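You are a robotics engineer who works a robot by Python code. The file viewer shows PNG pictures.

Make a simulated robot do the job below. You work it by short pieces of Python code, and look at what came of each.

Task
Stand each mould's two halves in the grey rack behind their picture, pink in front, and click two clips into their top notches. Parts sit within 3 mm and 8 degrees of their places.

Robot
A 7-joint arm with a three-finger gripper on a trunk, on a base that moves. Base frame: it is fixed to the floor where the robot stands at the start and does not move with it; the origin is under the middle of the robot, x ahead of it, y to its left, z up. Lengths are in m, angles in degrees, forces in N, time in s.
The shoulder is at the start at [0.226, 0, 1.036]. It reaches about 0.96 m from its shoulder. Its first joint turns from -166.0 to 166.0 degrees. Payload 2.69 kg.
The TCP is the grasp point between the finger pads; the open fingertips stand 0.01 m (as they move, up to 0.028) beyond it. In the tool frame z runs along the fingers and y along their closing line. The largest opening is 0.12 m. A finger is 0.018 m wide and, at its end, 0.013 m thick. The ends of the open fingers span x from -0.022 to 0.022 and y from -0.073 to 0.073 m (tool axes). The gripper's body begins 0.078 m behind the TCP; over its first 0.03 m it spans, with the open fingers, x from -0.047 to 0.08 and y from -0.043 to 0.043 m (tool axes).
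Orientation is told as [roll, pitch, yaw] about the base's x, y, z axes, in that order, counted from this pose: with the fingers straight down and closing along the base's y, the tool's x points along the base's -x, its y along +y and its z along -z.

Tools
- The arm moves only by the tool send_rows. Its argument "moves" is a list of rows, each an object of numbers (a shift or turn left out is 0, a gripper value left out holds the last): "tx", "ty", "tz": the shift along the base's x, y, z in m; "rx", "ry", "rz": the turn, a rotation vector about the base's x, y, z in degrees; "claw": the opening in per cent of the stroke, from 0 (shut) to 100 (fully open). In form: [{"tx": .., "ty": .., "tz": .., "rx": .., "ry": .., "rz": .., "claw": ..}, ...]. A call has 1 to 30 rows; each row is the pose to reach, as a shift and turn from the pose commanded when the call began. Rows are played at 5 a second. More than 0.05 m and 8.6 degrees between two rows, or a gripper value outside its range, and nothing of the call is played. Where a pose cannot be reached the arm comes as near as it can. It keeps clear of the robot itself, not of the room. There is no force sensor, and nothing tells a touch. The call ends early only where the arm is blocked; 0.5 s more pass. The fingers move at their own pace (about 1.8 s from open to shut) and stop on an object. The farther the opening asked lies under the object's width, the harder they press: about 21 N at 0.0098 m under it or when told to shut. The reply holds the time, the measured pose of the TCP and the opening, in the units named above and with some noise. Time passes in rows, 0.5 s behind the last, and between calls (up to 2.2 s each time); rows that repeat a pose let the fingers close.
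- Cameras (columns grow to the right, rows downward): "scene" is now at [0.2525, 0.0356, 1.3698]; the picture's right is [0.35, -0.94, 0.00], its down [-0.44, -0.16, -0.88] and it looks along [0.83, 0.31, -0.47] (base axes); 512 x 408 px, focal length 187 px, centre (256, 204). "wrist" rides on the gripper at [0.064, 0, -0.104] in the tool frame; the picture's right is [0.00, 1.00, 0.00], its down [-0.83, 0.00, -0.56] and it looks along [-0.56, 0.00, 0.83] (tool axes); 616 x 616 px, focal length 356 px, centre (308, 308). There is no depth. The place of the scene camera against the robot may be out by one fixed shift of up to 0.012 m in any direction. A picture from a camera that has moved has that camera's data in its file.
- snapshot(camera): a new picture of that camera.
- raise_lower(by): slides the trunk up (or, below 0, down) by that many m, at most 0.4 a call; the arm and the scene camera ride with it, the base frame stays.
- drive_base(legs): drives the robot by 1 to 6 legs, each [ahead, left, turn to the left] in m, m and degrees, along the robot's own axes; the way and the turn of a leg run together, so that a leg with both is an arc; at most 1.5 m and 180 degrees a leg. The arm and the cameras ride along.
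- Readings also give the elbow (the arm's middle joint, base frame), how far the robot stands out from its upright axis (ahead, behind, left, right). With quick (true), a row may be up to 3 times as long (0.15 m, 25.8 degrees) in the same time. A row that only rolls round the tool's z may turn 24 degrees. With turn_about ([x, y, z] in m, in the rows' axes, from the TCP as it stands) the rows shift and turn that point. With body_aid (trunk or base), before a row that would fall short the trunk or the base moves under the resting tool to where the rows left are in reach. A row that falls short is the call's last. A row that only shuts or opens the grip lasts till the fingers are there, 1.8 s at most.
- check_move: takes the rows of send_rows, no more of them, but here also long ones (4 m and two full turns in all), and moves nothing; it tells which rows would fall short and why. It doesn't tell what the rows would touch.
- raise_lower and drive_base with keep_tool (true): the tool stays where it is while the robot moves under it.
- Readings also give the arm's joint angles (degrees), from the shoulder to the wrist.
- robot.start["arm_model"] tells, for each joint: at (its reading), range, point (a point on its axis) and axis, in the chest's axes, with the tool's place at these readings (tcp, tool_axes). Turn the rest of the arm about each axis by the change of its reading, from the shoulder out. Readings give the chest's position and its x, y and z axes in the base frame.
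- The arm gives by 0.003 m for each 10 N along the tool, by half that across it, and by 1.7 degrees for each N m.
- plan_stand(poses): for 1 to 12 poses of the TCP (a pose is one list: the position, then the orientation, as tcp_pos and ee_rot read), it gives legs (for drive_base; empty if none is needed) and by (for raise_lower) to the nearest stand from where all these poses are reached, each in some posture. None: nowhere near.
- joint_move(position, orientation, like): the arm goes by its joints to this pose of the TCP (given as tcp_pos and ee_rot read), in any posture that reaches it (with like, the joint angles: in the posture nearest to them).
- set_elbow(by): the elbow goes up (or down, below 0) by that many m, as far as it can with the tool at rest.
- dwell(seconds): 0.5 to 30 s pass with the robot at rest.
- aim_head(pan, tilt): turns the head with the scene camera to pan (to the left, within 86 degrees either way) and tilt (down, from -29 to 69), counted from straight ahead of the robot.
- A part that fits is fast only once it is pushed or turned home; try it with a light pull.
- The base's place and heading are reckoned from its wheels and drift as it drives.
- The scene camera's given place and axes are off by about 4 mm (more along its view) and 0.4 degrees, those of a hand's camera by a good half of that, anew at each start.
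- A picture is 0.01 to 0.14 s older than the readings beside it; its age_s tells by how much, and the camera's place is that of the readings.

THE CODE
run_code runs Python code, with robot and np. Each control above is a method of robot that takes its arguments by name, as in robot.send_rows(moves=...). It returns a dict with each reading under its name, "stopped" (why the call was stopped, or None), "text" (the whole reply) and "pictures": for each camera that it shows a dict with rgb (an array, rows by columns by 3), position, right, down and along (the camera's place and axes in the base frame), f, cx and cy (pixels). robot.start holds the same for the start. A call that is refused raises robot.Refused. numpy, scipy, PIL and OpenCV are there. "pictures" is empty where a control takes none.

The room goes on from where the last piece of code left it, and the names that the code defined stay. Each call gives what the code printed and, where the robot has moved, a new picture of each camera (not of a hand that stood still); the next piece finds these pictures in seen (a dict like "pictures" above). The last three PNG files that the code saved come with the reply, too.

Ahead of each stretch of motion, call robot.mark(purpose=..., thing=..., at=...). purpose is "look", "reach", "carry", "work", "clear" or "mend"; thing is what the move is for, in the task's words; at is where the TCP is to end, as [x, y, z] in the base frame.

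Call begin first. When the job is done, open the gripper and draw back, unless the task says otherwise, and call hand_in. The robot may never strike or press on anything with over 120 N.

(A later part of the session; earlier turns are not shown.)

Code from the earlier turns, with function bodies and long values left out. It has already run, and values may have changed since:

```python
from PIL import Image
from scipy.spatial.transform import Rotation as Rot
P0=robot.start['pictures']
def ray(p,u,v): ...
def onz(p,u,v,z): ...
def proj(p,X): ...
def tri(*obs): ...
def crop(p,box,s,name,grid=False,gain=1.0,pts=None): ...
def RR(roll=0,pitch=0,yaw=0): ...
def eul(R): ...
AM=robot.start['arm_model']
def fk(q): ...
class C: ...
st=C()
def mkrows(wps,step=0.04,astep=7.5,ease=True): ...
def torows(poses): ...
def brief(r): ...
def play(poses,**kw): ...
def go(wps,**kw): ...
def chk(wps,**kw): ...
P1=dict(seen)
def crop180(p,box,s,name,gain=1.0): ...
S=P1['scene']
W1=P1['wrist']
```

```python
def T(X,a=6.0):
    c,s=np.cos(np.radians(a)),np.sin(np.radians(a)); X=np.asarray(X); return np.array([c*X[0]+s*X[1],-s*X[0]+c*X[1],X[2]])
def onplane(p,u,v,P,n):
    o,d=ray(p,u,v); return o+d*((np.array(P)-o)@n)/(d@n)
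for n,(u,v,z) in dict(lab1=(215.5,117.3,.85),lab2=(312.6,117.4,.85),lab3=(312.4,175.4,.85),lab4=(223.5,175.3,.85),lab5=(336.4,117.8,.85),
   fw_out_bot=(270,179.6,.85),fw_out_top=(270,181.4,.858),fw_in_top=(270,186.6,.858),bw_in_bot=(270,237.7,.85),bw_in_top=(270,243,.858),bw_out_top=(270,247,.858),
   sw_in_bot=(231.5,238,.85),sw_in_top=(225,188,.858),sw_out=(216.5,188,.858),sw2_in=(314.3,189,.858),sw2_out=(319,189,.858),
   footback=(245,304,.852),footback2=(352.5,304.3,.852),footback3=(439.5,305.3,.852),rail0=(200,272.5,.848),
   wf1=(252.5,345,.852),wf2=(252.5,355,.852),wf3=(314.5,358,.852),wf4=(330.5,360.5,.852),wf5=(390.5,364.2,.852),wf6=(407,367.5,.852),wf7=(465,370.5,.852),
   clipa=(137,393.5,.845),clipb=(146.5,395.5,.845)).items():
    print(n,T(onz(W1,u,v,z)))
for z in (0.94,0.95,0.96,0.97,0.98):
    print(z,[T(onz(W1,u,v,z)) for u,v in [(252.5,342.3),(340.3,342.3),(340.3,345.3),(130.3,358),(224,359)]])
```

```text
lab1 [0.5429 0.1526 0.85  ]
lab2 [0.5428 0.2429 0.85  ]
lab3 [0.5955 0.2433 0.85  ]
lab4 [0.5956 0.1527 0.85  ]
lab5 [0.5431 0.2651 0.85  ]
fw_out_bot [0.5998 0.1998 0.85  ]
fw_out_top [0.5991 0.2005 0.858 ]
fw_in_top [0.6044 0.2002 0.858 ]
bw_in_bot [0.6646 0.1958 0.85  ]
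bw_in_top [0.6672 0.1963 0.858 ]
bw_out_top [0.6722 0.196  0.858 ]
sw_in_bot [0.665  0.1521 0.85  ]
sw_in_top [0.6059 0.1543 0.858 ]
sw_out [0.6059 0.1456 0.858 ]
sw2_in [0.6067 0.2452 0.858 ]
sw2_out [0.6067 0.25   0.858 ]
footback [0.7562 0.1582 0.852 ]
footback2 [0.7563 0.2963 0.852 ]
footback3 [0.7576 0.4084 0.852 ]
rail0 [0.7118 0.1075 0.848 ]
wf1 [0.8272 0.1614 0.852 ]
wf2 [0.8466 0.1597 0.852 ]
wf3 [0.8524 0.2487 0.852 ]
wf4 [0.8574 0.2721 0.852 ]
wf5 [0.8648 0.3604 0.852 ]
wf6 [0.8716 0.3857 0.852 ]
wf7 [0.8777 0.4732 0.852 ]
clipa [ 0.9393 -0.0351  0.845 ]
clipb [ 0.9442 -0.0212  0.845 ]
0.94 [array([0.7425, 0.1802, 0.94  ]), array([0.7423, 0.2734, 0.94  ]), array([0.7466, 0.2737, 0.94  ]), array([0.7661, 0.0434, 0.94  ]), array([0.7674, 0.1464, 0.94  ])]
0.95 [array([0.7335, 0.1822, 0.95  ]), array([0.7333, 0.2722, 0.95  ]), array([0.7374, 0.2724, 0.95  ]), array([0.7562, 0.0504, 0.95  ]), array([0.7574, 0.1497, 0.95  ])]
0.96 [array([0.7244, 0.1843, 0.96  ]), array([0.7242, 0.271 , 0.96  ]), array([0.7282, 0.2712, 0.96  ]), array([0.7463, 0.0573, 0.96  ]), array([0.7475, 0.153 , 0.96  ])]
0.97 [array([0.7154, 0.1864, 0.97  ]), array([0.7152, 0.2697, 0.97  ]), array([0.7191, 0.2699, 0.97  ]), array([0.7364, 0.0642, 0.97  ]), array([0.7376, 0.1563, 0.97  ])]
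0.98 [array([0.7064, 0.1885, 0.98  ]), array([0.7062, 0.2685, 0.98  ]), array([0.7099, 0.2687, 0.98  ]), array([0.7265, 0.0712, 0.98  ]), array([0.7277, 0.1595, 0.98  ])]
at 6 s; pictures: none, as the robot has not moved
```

```python
from scipy.optimize import least_squares
def Ti(X,a=6.0): return T(X,-a)
print('posts',[T(onz(S,u,v,0)) for u,v in [(65,365),(75,348),(45,372),(105,288),(175,295),(160,302)]])
lo=np.array([a for a,b in AM['range']]);hi=np.array([b for a,b in AM['range']])
def ik(p,R,q0,w=0.02):
    mid=(lo+hi)/2;half=(hi-lo)/2
    def f(q):
        a,b,_=fk(q)
        return np.r_[(a-p)*1000,Rot.from_matrix(b@R.T).as_rotvec()*300,w*50*((q-mid)/half)**7,0.002*(q-q0)]
    s=least_squares(f,np.clip(q0,lo+.1,hi-.1),bounds=(lo,hi),max_nfev=60)
    return s.x,np.linalg.norm(s.fun[:6])
def ev(sh,head=0):
    # shoulder in T frame, heading relative to table
    out=[]
    for nm,u,w,z in [('pk1',.635,-.027,1.02),('pk3',.635,.198,1.02),('pk4',.635,.311,1.02),('pk5',.635,.423,1.02),('p5',.728,.565,1.02),('p4',.728,.45,1.02),('w5',.89,.54,1.02),('cl',.95,-.025,.88),('cl2',.96,.62,.88)]:
        d=T([u-sh[0],w-sh[1],z-1.0368],head)+[0.1,0,0]
        s=nm
        for yaw in (-90,-270):
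            dirn=np.degrees(np.arctan2(d[1],d[0]-.1));half=np.degrees(np.arccos(min(1,np.hypot(d[0]-.1,d[1])/.7)))
            q0=np.array([half-dirn,110,-65,2*half,-70,105,np.clip(dirn+half-180-(yaw-head),-170,170)])
            q,e=ik(d,RR(0,0,yaw-head),q0); s+='  %s e%.1f'%(np.round(q).astype(int),e)
        print(s)
for sh in [(.385,.26),(.36,.34)]:
    print(sh);ev(sh)
```

```text
posts [array([0.0628, 1.063 , 0.    ]), array([0.1342, 1.0869, 0.    ]), array([0.0075, 1.1346, 0.    ]), array([0.4507, 1.233 , 0.    ]), array([0.5741, 0.7274, 0.    ]), array([ 0.502 ,  0.7946, -0.    ])]
(0.385, 0.26)
pk1  [113 110 -67 116 -61 100 -80] e0.0  [113 110 -67 116 -61 100 100] e0.0
pk3  [ 91 109 -53 136 -50  99 -35] e0.0  [ 92 111 -54 136 -50  98 144] e0.0
pk4  [ 66 109 -53 136 -50  99 -10] e0.0  [ 71 116 -54 136 -47  93 165] e0.0
pk5  [ 40 110 -58 130 -54 100   9] e0.0  [ 52 124 -62 129 -46  86 172] e20.2
p5  [ 14 111 -73 102 -66 101   3] e0.0  [ 17 124 -84 100 -54  89 172] e17.2
p4  [ 34 110 -68 114 -62 100  -3] e0.0  [ 38 120 -73 114 -56  92 172] e0.0
w5  [ 11 111 -83  74 -71 102 -24] e0.0  [ 11 113 -85  74 -69 100 156] e0.0
cl  [ 61 102 -94  68 -78  90 -84] e0.0  [ 61 102 -94  68 -78  90  96] e0.0
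cl2  [ -7 101 -98  50 -76  91 -34] e0.0  [  -8  102 -101   50  -73   90  146] e0.0
(0.36, 0.34)
pk1  [109 111 -73 102 -66 101 -91] e0.0  [109 111 -73 102 -66 101  89] e0.0
pk3  [ 99 110 -60 128 -55 100 -52] e0.0  [ 99 110 -60 128 -55  99 127] e0.0
pk4  [ 81 110 -56 133 -52  99 -29] e0.0  [ 82 111 -56 133 -51  97 150] e0.0
pk5  [ 57 110 -57 131 -53  99  -7] e0.0  [ 62 117 -59 131 -50  93 168] e0.0
p5  [ 27 111 -71 107 -64 101  -4] e0.0  [ 30 118 -76 107 -59  93 172] e0.0
p4  [ 47 110 -67 116 -61 100 -15] e0.0  [ 49 114 -69 116 -59  97 163] e0.0
w5  [ 21 111 -82  77 -71 102 -30] e0.0  [ 21 112 -83  77 -70 101 149] e0.0
cl  [  52  101 -100   42  -76   91 -102] e0.0  [  52  101 -100   42  -76   91   78] e0.0
cl2  [  3 101 -97  57 -77  91 -37] e0.0  [  3 102 -99  57 -75  90 143] e0.0
at 6 s; pictures: none, as the robot has not moved
```

```python
robot.mark(purpose="reach",thing="mould halves (stand in front of the rack)",at=[0.645,0.63,1.12])
r=robot.drive_base(legs=[[0.115,0.33,0]]); print(r['text'])
r=robot.aim_head(pan=8,tilt=50); st.last=r; brief(r)
```

```text
clock: 8.8
tcp_pos: [0.6432, 0.6344, 1.1207]
ee_rot: [-0.1, -2.9, 6.0]
finger_gap: 0.1199
joint angles: [9.9, 113.3, -59.6, 98.3, -63.0, 114.0, -85.7]
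elbow: [0.6678, 0.31, 1.1978]
trunk travel left (down, up): [-0.613, 0.0]
robot x, y, heading: [0.1178, 0.3343, 0.5]
stands out: [0.619, 0.306, 0.38, 0.306]
chest position: [0.2427, 0.3357, 1.0359]
chest axes: [[1.0, 0.003, 0.0002], [-0.003, 1.0, 0.0002], [-0.0002, -0.0002, 1.0]]
head pan, tilt: [25.1, 42.0]
t 10.0 tcp [0.6432, 0.6351, 1.1201] rot [-0.1, -2.9, 6.0] gap 0.1199 q [9.9, 113.3, -59.6, 98.3, -63.0, 114.0, -85.7] elb [0.6678, 0.31, 1.1978] trunk [-0.613, 0.0]
at 10 s; pictures: scene, wrist
```

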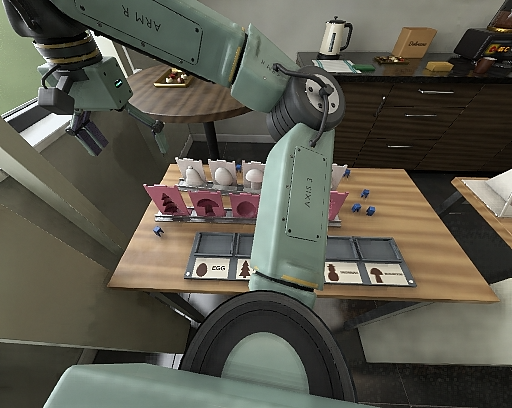

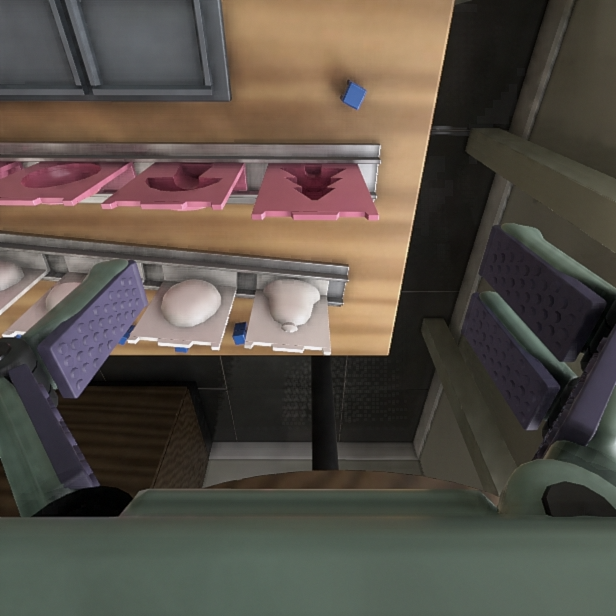

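```python
def snap(cam='wrist',n=6):
    ps=[robot.snapshot(camera=cam) for i in range(n)]
    L=[x['pictures'][cam] for x in ps]
    p=dict(L[-1]); p['rgb']=np.mean([x['rgb'].astype(float) for x in L],0).round().astype(np.uint8)
    p['position']=np.mean([x['position'] for x in L],0)
    M=np.mean([np.c_[x['right'],x['down'],x['along']] for x in L],0); U,_,Vt=np.linalg.svd(M); M=U@Vt
    p['right'],p['down'],p['along']=M.T
    p['all']=ps
    return p
W2=snap(); S2=snap('scene')
print(W2['all'][0]['text'])
for x in W2['all']:
    p=x['pictures']['wrist']; print(p['position'],p['right'],p['along'],x.get('tcp_pos'),x.get('ee_rot'))
crop(W2,(90,130,400,370),5,'a.png',10)
crop(W2,(0,0,400,130),4,'b.png',10,1.3)
```

```text
taken
[0.5739 0.6266 1.2224] [-0.1086  0.9941 -0.0016] [ 0.5937  0.0636 -0.8022] None None
[0.5739 0.6266 1.2224] [-0.1086  0.9941 -0.0016] [ 0.5937  0.0636 -0.8022] None None
[0.5739 0.6266 1.2224] [-0.1086  0.9941 -0.0016] [ 0.5937  0.0636 -0.8022] None None
[0.5739 0.6266 1.2224] [-0.1086  0.9941 -0.0016] [ 0.5937  0.0636 -0.8022] None None
[0.5739 0.6266 1.2224] [-0.1086  0.9941 -0.0016] [ 0.5937  0.0636 -0.8022] None None
[0.5739 0.6266 1.2224] [-0.1086  0.9941 -0.0016] [ 0.5937  0.0636 -0.8022] None None
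at 10 s; pictures: a.png, b.png
```

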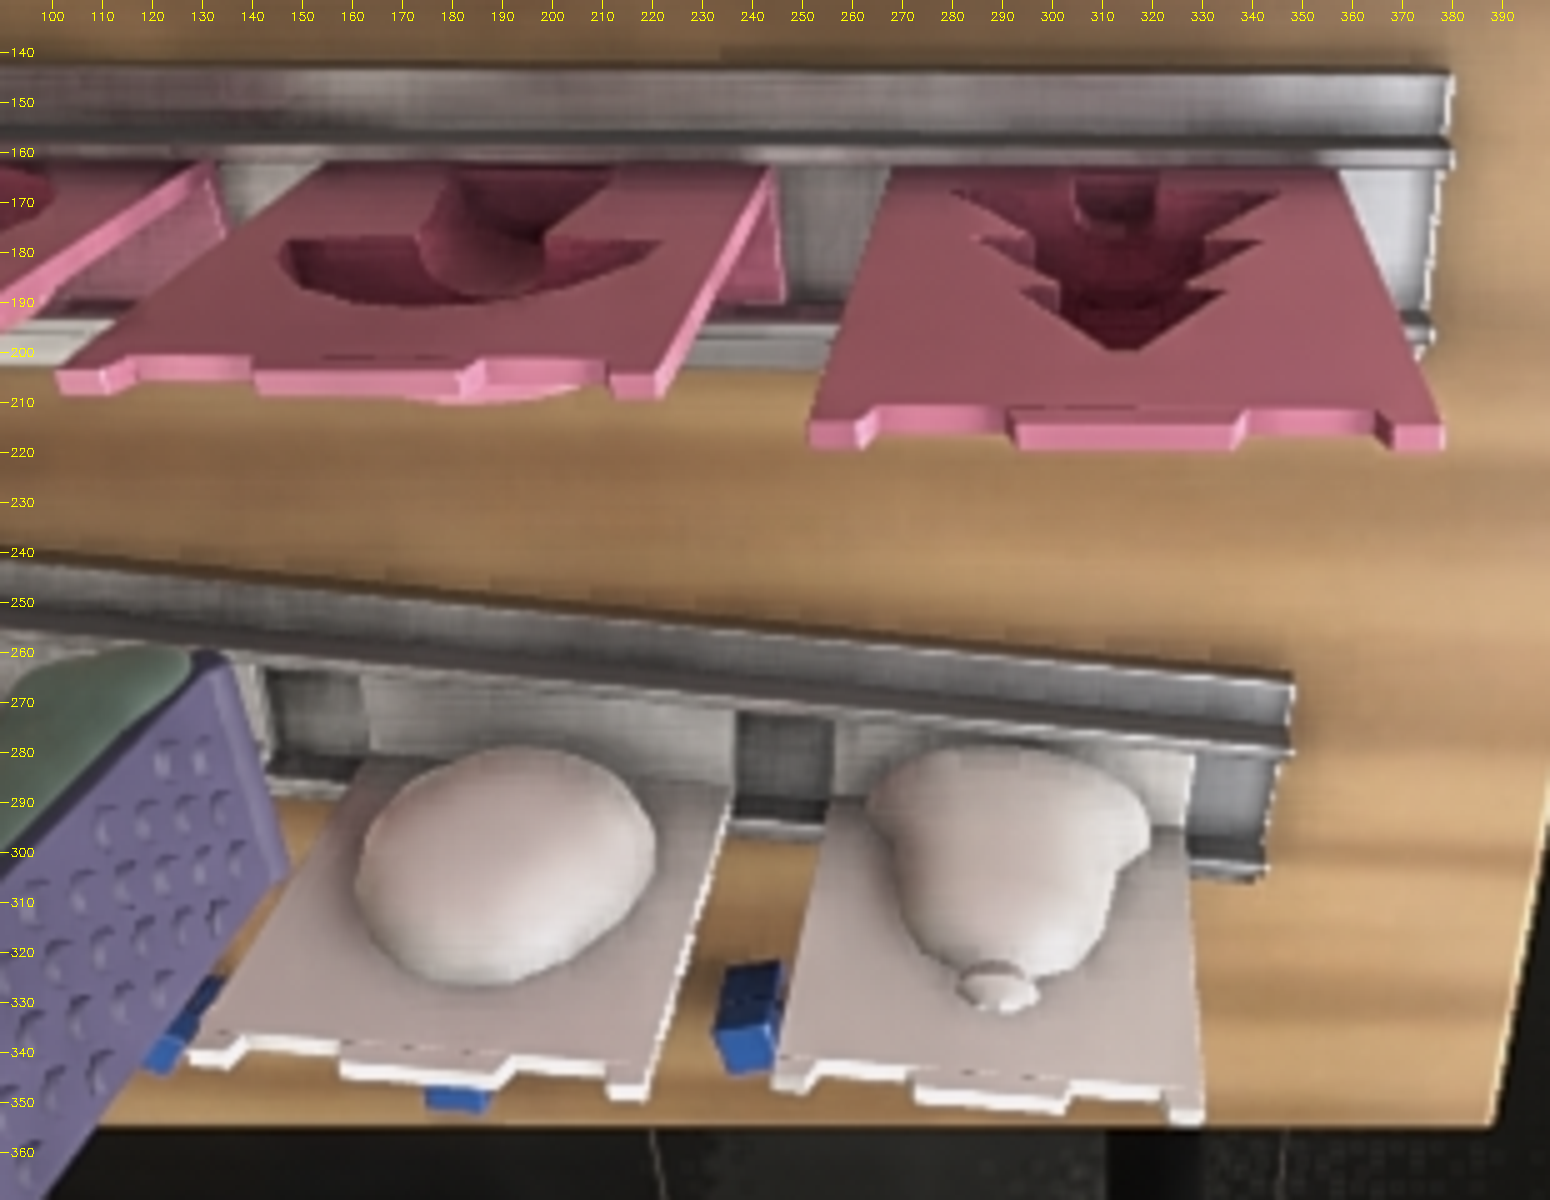

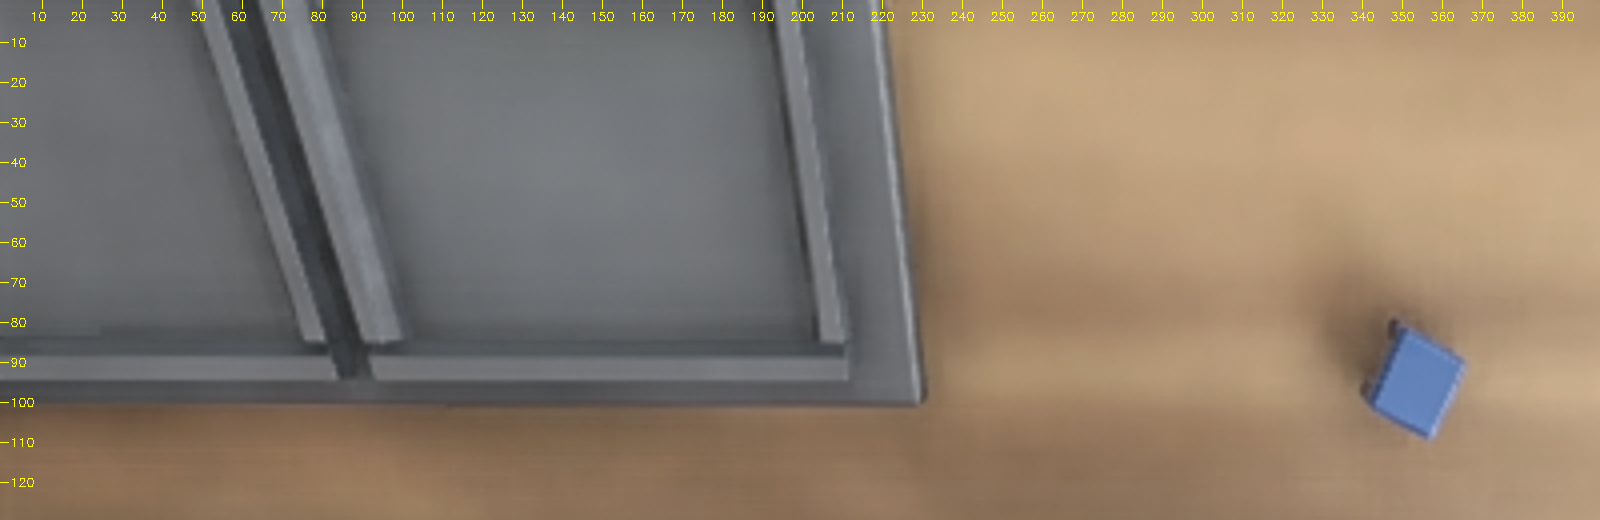

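```python
for n,a,b in [('wegg_R',(424.8,434.2),(127.5,341.5)),('wegg_L',(495.5,437.3),(219,349.5)),('wbell_R',(511,435),(243.8,347.3)),
              ('pk5 back corner',(423.5,247),(92.8,94.2)),('pk4 back corner',(418,247),(83.5,94.2)),('pmush foot',(439.5,305.3),(148,189.5))]:
    X,e=tri((W1,*a),(W2,*b)); print(n,T(X),np.round(e,4))
for z in (0.95,0.96,0.97,0.98):
    print(z,'mush',[T(onz(W2,u,v,z)) for u,v in [(100.8,203.3),(221.5,204.3),(221.5,209.3)]],'tree',[T(onz(W2,u,v,z)) for u,v in [(251,214),(378.7,214.7)]])
print(T(onz(W2,246.5,189.8,.853)),T(onz(W2,268,163.3,.86)),T(onz(W2,357,163.3,.86)))
for n,(u,v) in dict(a=(341.5,99),b=(356.5,109),c=(365.7,90),d=(350.3,81)).items(): print(T(onz(W2,u,v,.868)))
for n,(u,v) in dict(a=(229.5,100),b=(211.5,94.3),c=(92.8,94.3),d=(150,88),e=(150,82.5)).items(): print(T(onz(W2,u,v,.858)))
```

```text
wegg_R [0.8749 0.3844 0.9604] [0.0011 0.0011]
wegg_L [0.8834 0.4744 0.9605] [0.0002 0.0002]
wbell_R [0.8867 0.4979 0.9544] [0.0003 0.0003]
pk5 back corner [0.6735 0.3707 0.8544] [0.0001 0.0001]
pk4 back corner [0.673  0.3637 0.8563] [0.0003 0.0003]
pmush foot [0.7527 0.4029 0.863 ] [0.0027 0.0027]
0.95 mush [array([0.7375, 0.4007, 0.95  ]), array([0.7379, 0.4952, 0.95  ]), array([0.7419, 0.4947, 0.95  ])] tree [array([0.7457, 0.5177, 0.95  ]), array([0.7458, 0.6197, 0.95  ])]
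0.96 mush [array([0.7338, 0.4066, 0.96  ]), array([0.7341, 0.4977, 0.96  ]), array([0.7381, 0.4972, 0.96  ])] tree [array([0.7417, 0.5194, 0.96  ]), array([0.7418, 0.6176, 0.96  ])]
0.97 mush [array([0.7301, 0.4126, 0.97  ]), array([0.7304, 0.5002, 0.97  ]), array([0.7342, 0.4997, 0.97  ])] tree [array([0.7377, 0.521 , 0.97  ]), array([0.7378, 0.6155, 0.97  ])]
0.98 mush [array([0.7264, 0.4186, 0.98  ]), array([0.7267, 0.5027, 0.98  ]), array([0.7303, 0.5022, 0.98  ])] tree [array([0.7337, 0.5227, 0.98  ]), array([0.7337, 0.6135, 0.98  ])]
[0.7585 0.4992 0.853 ] [0.7303 0.524  0.86  ] [0.7299 0.6108 0.86  ]
[0.6747 0.5917 0.868 ]
[0.6822 0.6053 0.868 ]
[0.668 0.612 0.868]
[0.6615 0.5983 0.868 ]
[0.677  0.4929 0.858 ]
[0.6727 0.4775 0.858 ]
[0.6731 0.3726 0.858 ]
[0.6682 0.4244 0.858 ]
[0.6641 0.4255 0.858 ]
at 10 s; pictures: none, as the robot has not moved
```

```python
st.p=np.array([0.6432,0.6348,1.1204]); st.R=RR(-0.05,-2.95,6.05)
def RT(yaw,tilt=0,lean=0):
    # yaw relative to table; tilt about table's w axis (+: top goes to +u); lean about the table's u axis
    Rz6=Rot.from_euler('z',6,degrees=True).as_matrix()
    return Rz6@Rot.from_euler('xy',[lean,tilt],degrees=True).as_matrix()@RR(0,0,yaw)
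def PT(u,w,z): return Ti([u,w,z])
robot.mark(purpose="reach",thing="pink mushroom half",at=PT(.734,.454,.98).tolist())
wp=[(PT(.734,.454,1.04),RT(-90),20)]
chk(wp); r=go(wp)
```

```text
every row is in reach
t 13.0 tcp [0.6813, 0.5273, 1.0411] rot [0.0, -0.1, -84.2] gap 0.0244 q [34.6, 113.6, -66.6, 112.6, -58.8, 100.5, -9.8] elb [0.627, 0.1824, 1.192] trunk [-0.613, 0.0]  
   err mm [-1.2231 -0.9368  1.1   ]
at 13 s; pictures: scene, wrist
```

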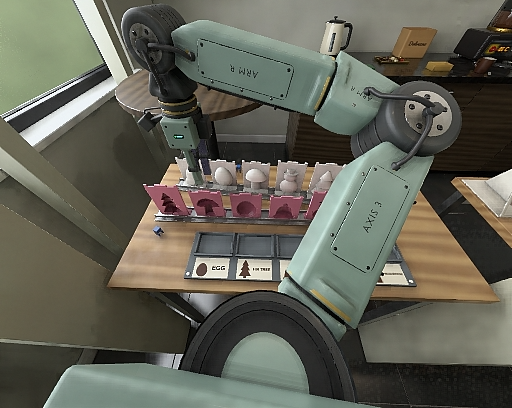

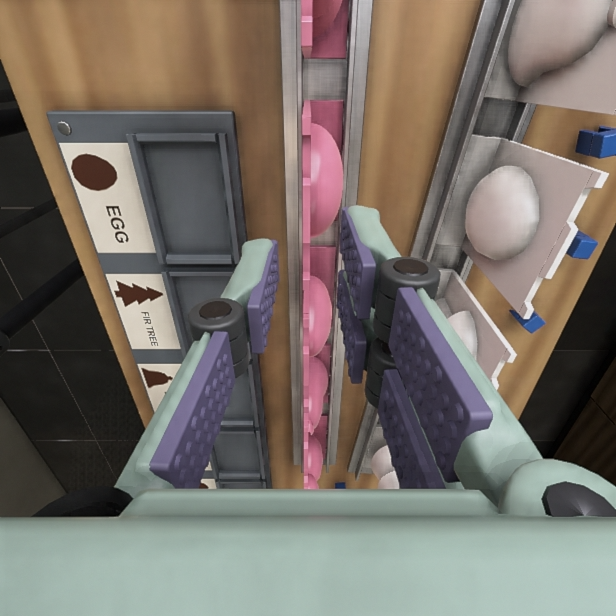

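```python
W3=snap()
print({k:v for k,v in W3.items() if k not in('rgb','all')})
crop(W3,(230,80,410,300),6,'a.png',10,1.2)
crop(W3,(40,100,260,290),6,'b.png',10,1.4)
crop(W3,(430,90,616,340),5,'c.png',10,1.1)
```

```text
{'position': array([0.6746, 0.5894, 1.1447]), 'right': array([0.9942, 0.1071, 0.0002]), 'down': array([ 0.089 , -0.8268,  0.5554]), 'along': array([ 0.0597, -0.5522, -0.8316]), 'f': 355.5, 'cx': 308.0, 'cy': 308.0, 'age_s': 0.037}
at 13 s; pictures: a.png, b.png, c.png
```

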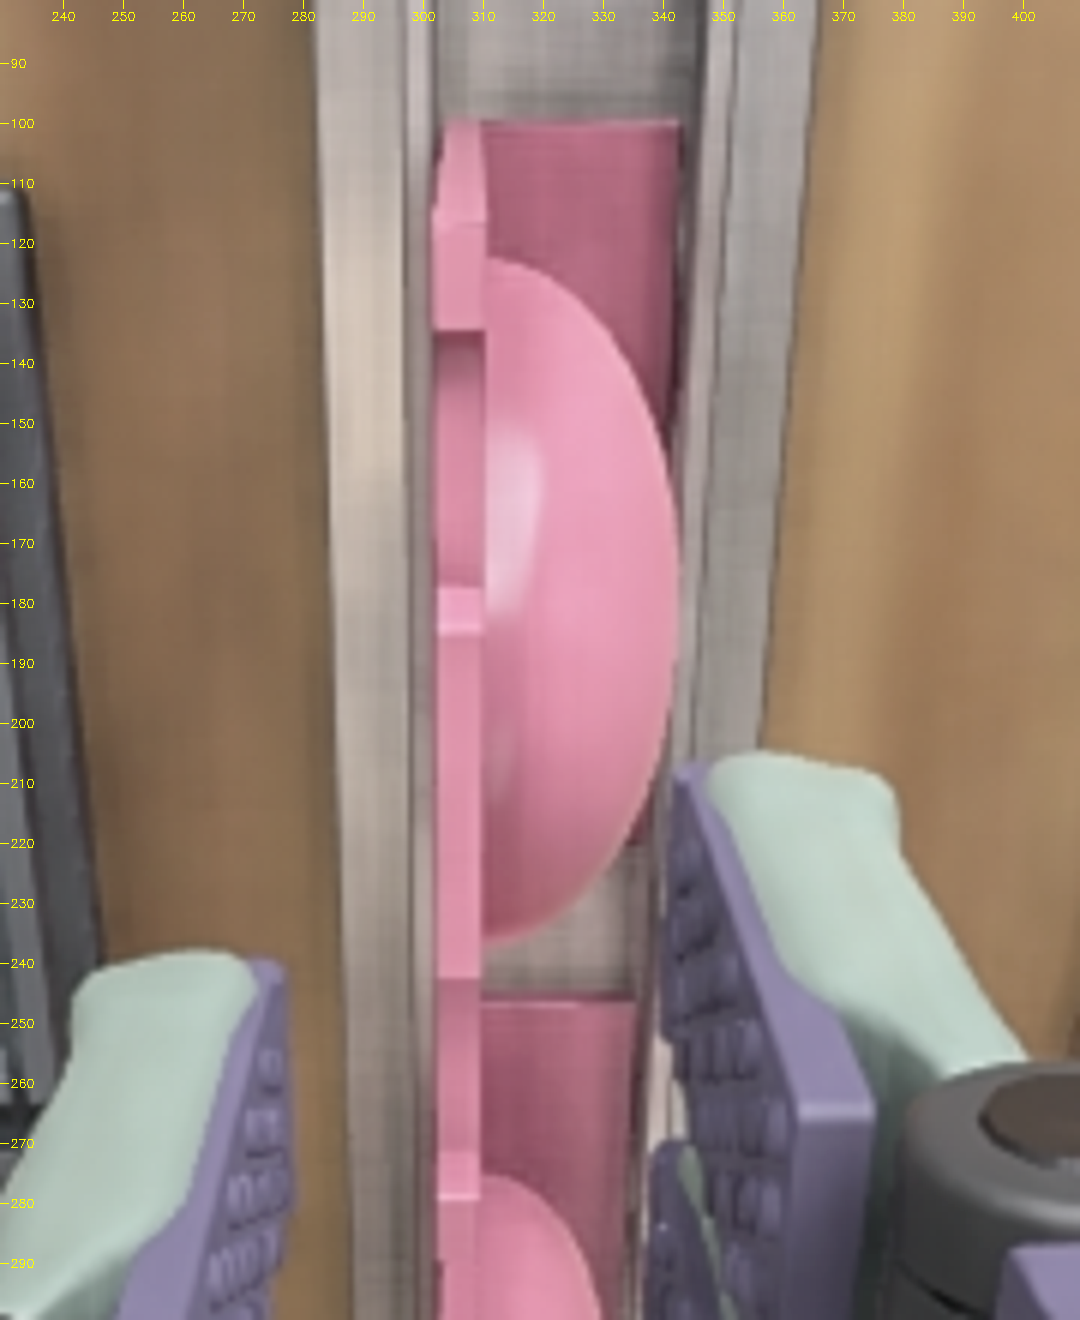

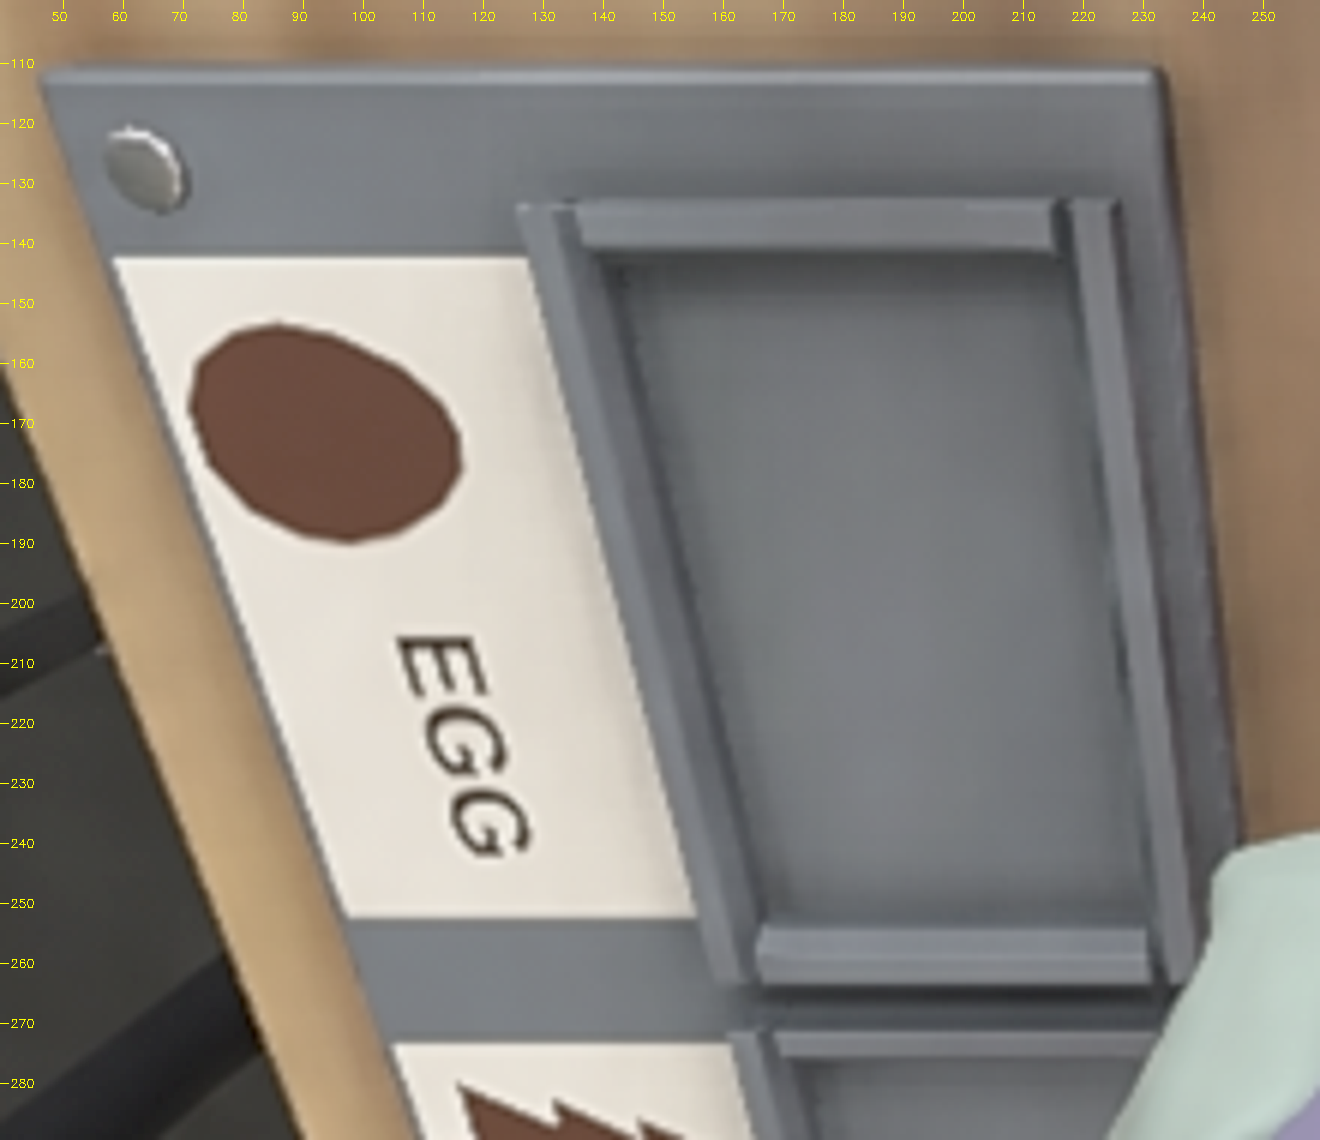

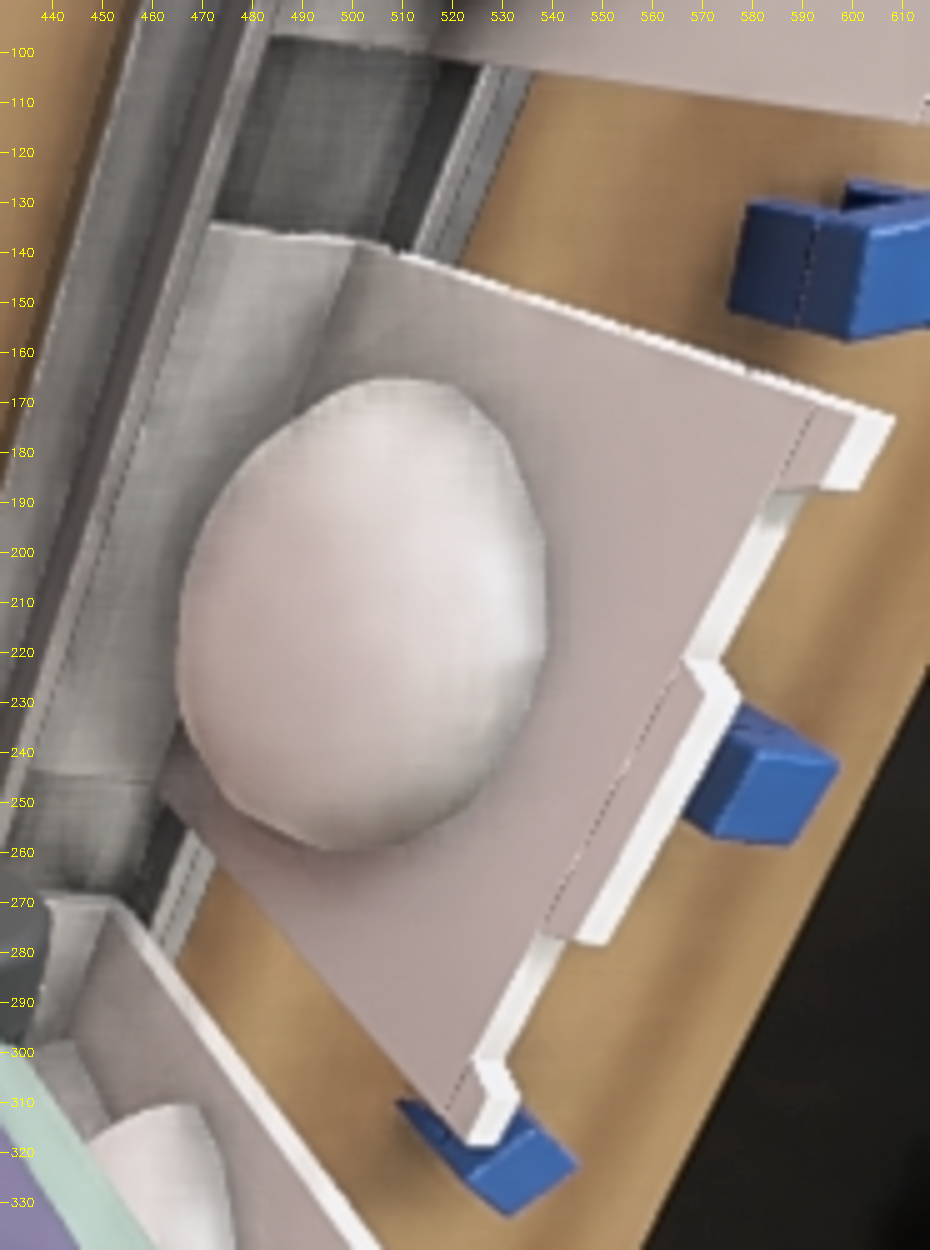

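```python
L=[('pm LF',(221.5,204.3),(301.3,116.3)),('pm LB',(221.5,209.3),(310.5,116.3)),('pm RF',(100.8,203.3),(302.7,289.3)),('tabR',(140.5,203.4),(302.3,242.5)),('tabL',(181.5,203.7),(302.2,185.2)),
('earL in',(211.7,204.2),(301.5,134.5)),('earR in',(110.5,203.3),(302.6,279.3)),('notchL bot',(186.5,201),(302.2,177.3)),
('foot',(246.5,189.8),(343,100.3)),('wegg LB',(219,349.5),(608.7,173.3)),('wegg RF',(127.5,339.8),(523,318.5)),('bw corner',(211.5,94.3),(225.3,132.7)),('bw in',(211.5,88),(217.7,132.7)),('sw',(204.3,85),(215,141.2)),('rack',(229.5,100),(232,112))]
for n,a,b in L:
    X,e=tri((W2,*a),(W3,*b)); print(n,T(X),np.round(e[0]*1000,1))
for n,(u,v) in dict(l1=(58.3,142.2),l2=(97.6,252.4),l3=(105,273.3),fwb=(155,200),bwb=(224,200),swb=(200,254)).items(): print(n,T(onz(W3,u,v,.849)))
```

```text
pm LF [0.7299 0.4998 0.9707] 0.6
pm LB [0.7338 0.4995 0.9706] 0.4
pm RF [0.7298 0.4127 0.9709] 0.3
tabR [0.7298 0.4412 0.9706] 0.5
tabL [0.73   0.4705 0.9699] 0.7
earL in [0.7299 0.4927 0.9706] 0.7
earR in [0.7298 0.4195 0.9709] 0.6
notchL bot [0.73   0.4728 0.9645] 0.6
foot [0.7576 0.4989 0.8549] 0.7
wegg LB [0.8811 0.4745 0.9626] 0.7
wegg RF [0.8599 0.3943 0.9733] 0.2
bw corner [0.6726 0.4779 0.8593] 0.1
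bw in [0.6676 0.4785 0.8608] 0.4
sw [0.6652 0.4732 0.8627] 0.4
rack [0.6776 0.491  0.8508] 0.5
l1 [0.5423 0.4697 0.849 ]
l2 [0.5424 0.3782 0.849 ]
l3 [0.5424 0.3569 0.849 ]
fwb [0.6056 0.4258 0.849 ]
bwb [0.663 0.426 0.849]
swb [0.6349 0.3769 0.849 ]
at 13 s; pictures: none, as the robot has not moved
```

```python
LOG=[]
def rec(name):
    p=snap(n=3); p['cmd']=(st.p.copy(),st.R.copy()); p['read']=st.last; p['name']=name; LOG.append(p); return p
W3['cmd']=(st.p.copy(),st.R.copy()); W3['read']=st.last; W3['name']='W3'; LOG.append(W3)
robot.mark(purpose="reach",thing="pink mushroom half",at=PT(.733,.457,.983).tolist())
r=go([(PT(.733,.457,1.005),None,None,.02),(PT(.733,.457,.983),None,None,.012),(None,None,0)])
W4=rec('W4'); print(T(W4['position']),T(r['tcp_pos']))
crop(W4,(220,60,400,380),4,'a.png',10,1.2)
```

```text
t 15.0 tcp [0.6822, 0.5312, 0.983] rot [0.0, 0.1, -84.0] gap 0.0038 q [34.5, 110.1, -72.1, 117.8, -63.8, 95.5, -8.1] elb [0.6356, 0.1764, 1.1689] trunk [-0.613, 0.0]  
   err mm [0.985  0.0841 0.    ]
[0.7341 0.5198 1.088 ] [0.734 0.457 0.983]
at 15 s; pictures: scene, wrist, a.png
```

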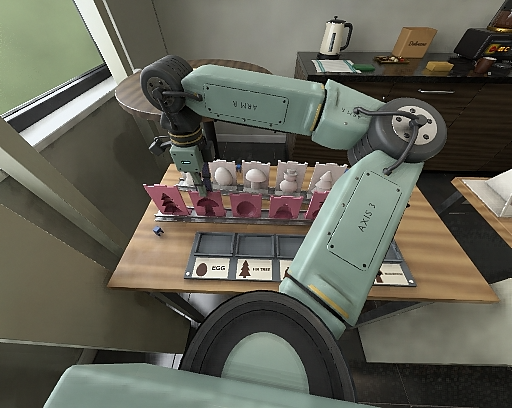

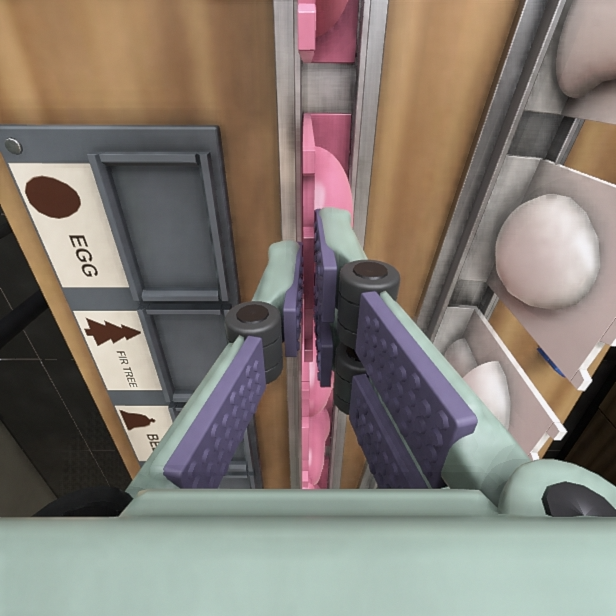

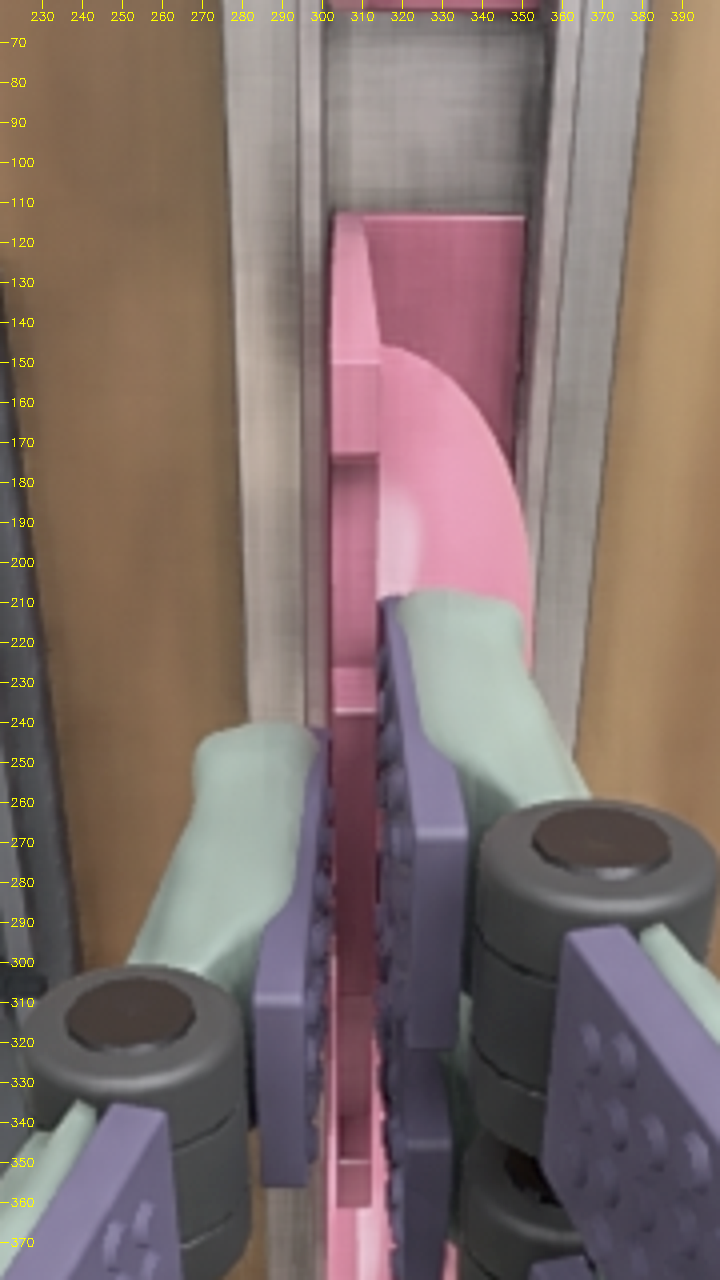

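```python
def path(pts,yaws,claws=None,step=0.04,ystep=11,tilts=None):
    """smooth path through T-frame pts with given yaw/tilt at each; gives poses"""
    from scipy.interpolate import PchipInterpolator as PI
    pts=np.array(pts,float);yaws=np.array(yaws,float);tilts=np.zeros(len(pts)) if tilts is None else np.array(tilts,float)
    st_=np.broadcast_to(step,len(pts)-1)
    d=np.maximum(np.linalg.norm(np.diff(pts,axis=0),axis=1)/st_,np.hypot(np.diff(yaws),np.diff(tilts))/ystep)
    s=np.r_[0,np.cumsum(np.maximum(d,.3))]
    f=PI(s,np.c_[pts,yaws,tilts]); n=int(np.ceil(s[-1]))
    while True:
        ss=np.linspace(0,s[-1],n+1);V=f(ss)
        if np.linalg.norm(np.diff(V[:,:3],axis=0),axis=1).max()<0.048 and np.hypot(np.diff(V[:,3]),np.diff(V[:,4])).max()<8.4: break
        n+=1
    out=[]
    for a,v in zip(ss[1:],V[1:]):
        c=st.claw if claws is None else claws[min(len(claws)-1,int(np.searchsorted(s,a-1e-9)))]
        out.append((PT(*v[:3]),RT(v[3],v[4]),c))
    return out
def cur(): return T(st.p)
def chkp(ps):
    q=[ps[int(i)] for i in np.linspace(0,len(ps)-1,min(30,len(ps)))]
    t=robot.check_move(moves=torows(q))['text']; print(len(ps),t); return t.startswith('every')
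ps=path([cur(),(.733,.457,1.012),(.68,.44,1.025),(.635,.33,1.025),(.63,.05,1.02),(.632,-.027,1.012)],[-90,-90,-100,-145,-250,-270],step=[.015,.03,.04,.04,.03],ystep=8)
robot.mark(purpose="carry",thing="pink mushroom half",at=PT(.632,-.027,.985).tolist())
if chkp(ps):
    r=play(ps); W5=rec('W5'); print(T(W5['position']),T(r['tcp_pos']))
    crop(W5,(190,40,430,300),5,'a.png',10,1.2)
```

```text
26 every row is in reach
t 20.7 tcp [0.6302, 0.0407, 1.0134] rot [0.1, 0.3, 95.8] gap 0.0038 q [106.7, 110.5, -70.3, 111.1, -63.6, 99.9, 94.6] elb [0.2799, 0.0079, 1.1739] trunk [-0.613, 0.0]  
   err mm [-1.1601  1.4901  1.4   ]
[ 0.632  -0.0902  1.1191] [ 0.631  -0.0254  1.0134]
at 21 s; pictures: scene, wrist, a.png
```

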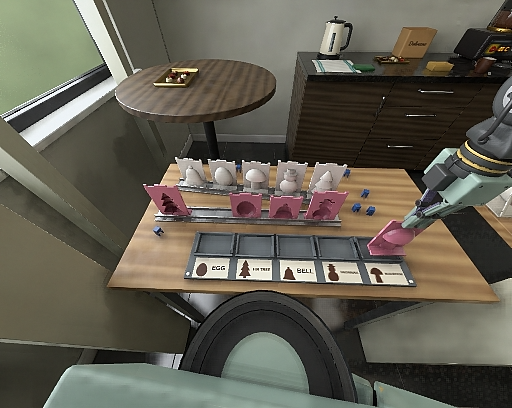

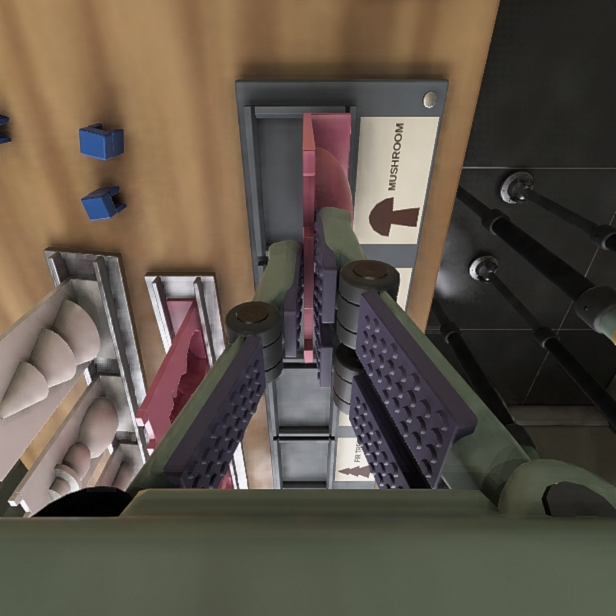

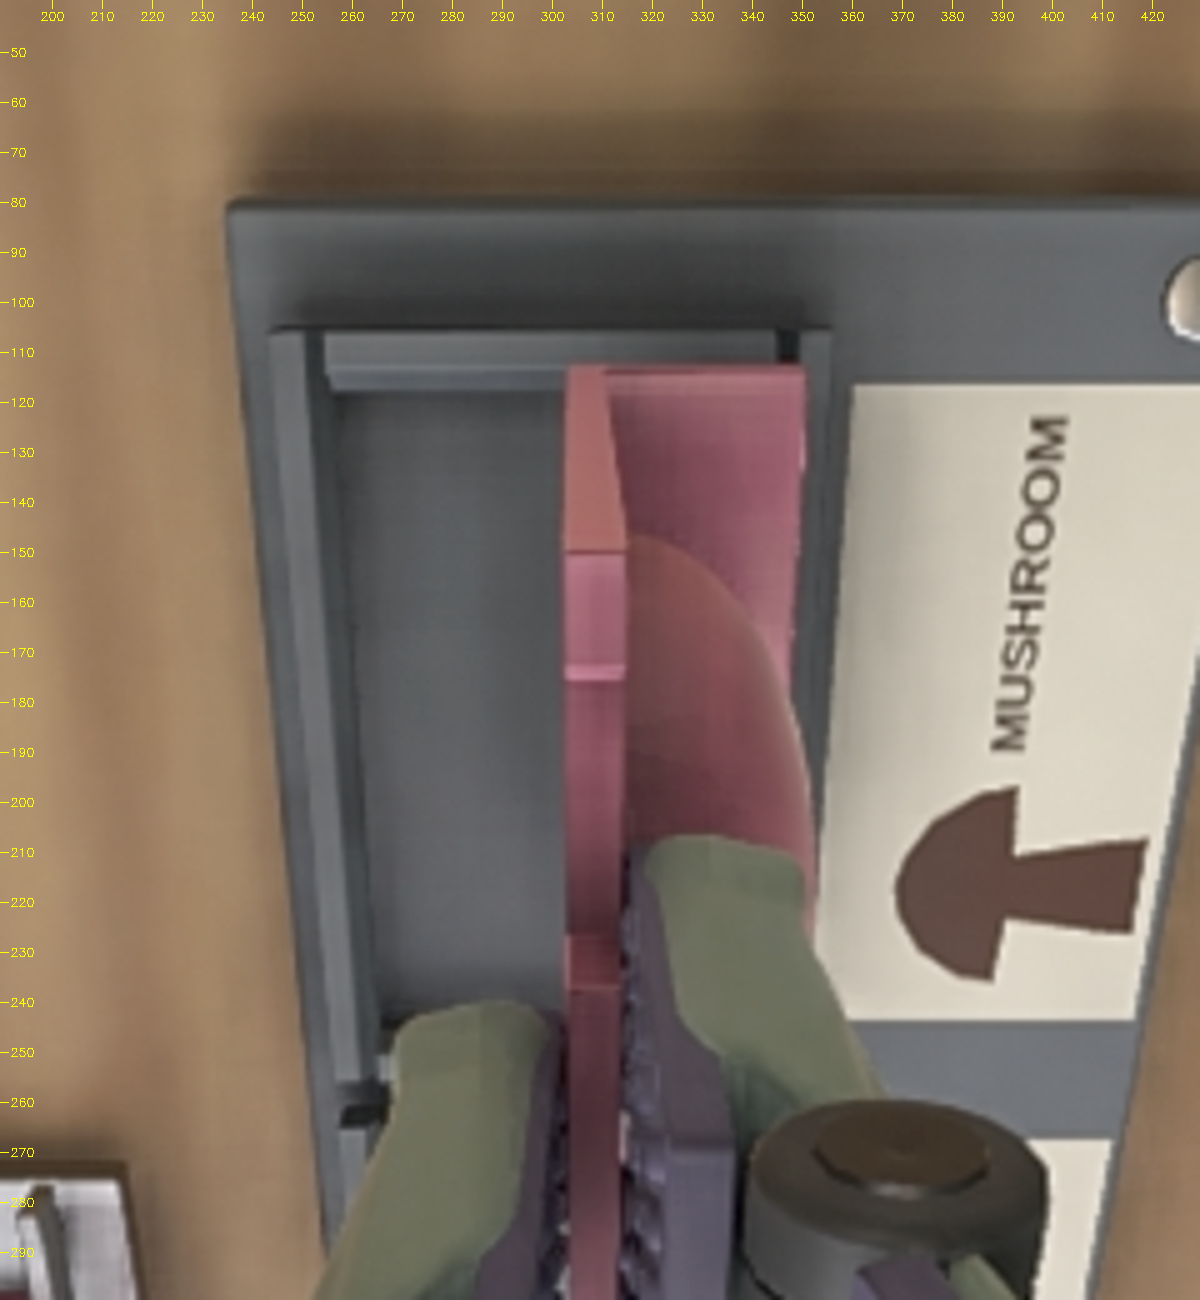

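```python
def Tz(p,u,v,z): return T(onz(p,u,v,z))
for n,(u,v,z) in dict(sw_bot=(280,117.8,.8505),sw_topin=(280,112.3,.8605),sw_topout=(280,105.8,.8605),bw_out=(243.6,106.3,.8605),bw_in=(250.3,106.3,.8605),bw_bot=(257.5,120,.8505),bw_in2=(262,255,.8605),bw_out2=(256.8,255,.8605),
  fw_in=(349.5,106.3,.8605),fw_out=(355.6,106.3,.8605),lab_a=(360.3,116.4,.851),lab_b=(358.5,243.5,.851),
  face=(302.8,112.5,.880),foot=(350.4,113.8,.885),foot2=(348.3,175,.885),top1=(302.5,149.8,1.0017),top2=(314.8,149.8,1.0017),top3=(304.3,361,1.0017)).items(): print(n,Tz(W5,u,v,z))
print('W3 pocket5')
for n,(u,v,z) in dict(fw_out=(125.5,133.5,.8605),fw_in=(132,133.5,.8605),bw_in=(217.7,132.7,.8605),bw_out=(225.3,132.7,.8605),swL_out=(180,133,.8605),swL_in=(180,141.2,.8605),swR_bot=(200,254,.8505),swR_in=(200,258.3,.8605),swR_out=(200,263.3,.8605),lab=(100,142.2,.851),lab2=(120,252.4,.851)).items(): print(n,Tz(W3,u,v,z))
crop(W5,(235,95,365,165),11,'a.png',10,1.6)
crop(W4,(80,140,240,320),8,'b.png',10,1.7)
```

```text
sw_bot [ 0.6498 -0.0648  0.8505]
sw_topin [ 0.649  -0.0689  0.8605]
sw_topout [ 0.6489 -0.0725  0.8605]
bw_out [ 0.672  -0.0721  0.8605]
bw_in [ 0.6677 -0.0722  0.8605]
bw_bot [ 0.665  -0.0635  0.8505]
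bw_in2 [0.6673 0.0308 0.8605]
bw_out2 [0.6714 0.0308 0.8605]
fw_in [ 0.6048 -0.0724  0.8605]
fw_out [ 0.601  -0.0724  0.8605]
lab_a [ 0.5962 -0.0659  0.851 ]
lab_b [0.59   0.0249 0.851 ]
face [ 0.6343 -0.0704  0.88  ]
foot [ 0.6066 -0.0703  0.885 ]
foot2 [ 0.6056 -0.0361  0.885 ]
top1 [ 0.6333 -0.0704  1.0017]
top2 [ 0.6295 -0.0704  1.0017]
top3 [0.6329 0.0156 1.0017]
W3 pocket5
fw_out [0.6006 0.4774 0.8605]
fw_in [0.6053 0.4774 0.8605]
bw_in [0.6674 0.4781 0.8605]
bw_out [0.6729 0.4781 0.8605]
swL_out [0.6401 0.4779 0.8605]
swL_in [0.639  0.4724 0.8605]
swR_bot [0.6354 0.3776 0.8505]
swR_in [0.638  0.3782 0.8605]
swR_out [0.6372 0.3733 0.8605]
lab [0.5751 0.4701 0.851 ]
lab2 [0.5638 0.3792 0.851 ]
at 21 s; pictures: a.png, b.png
```

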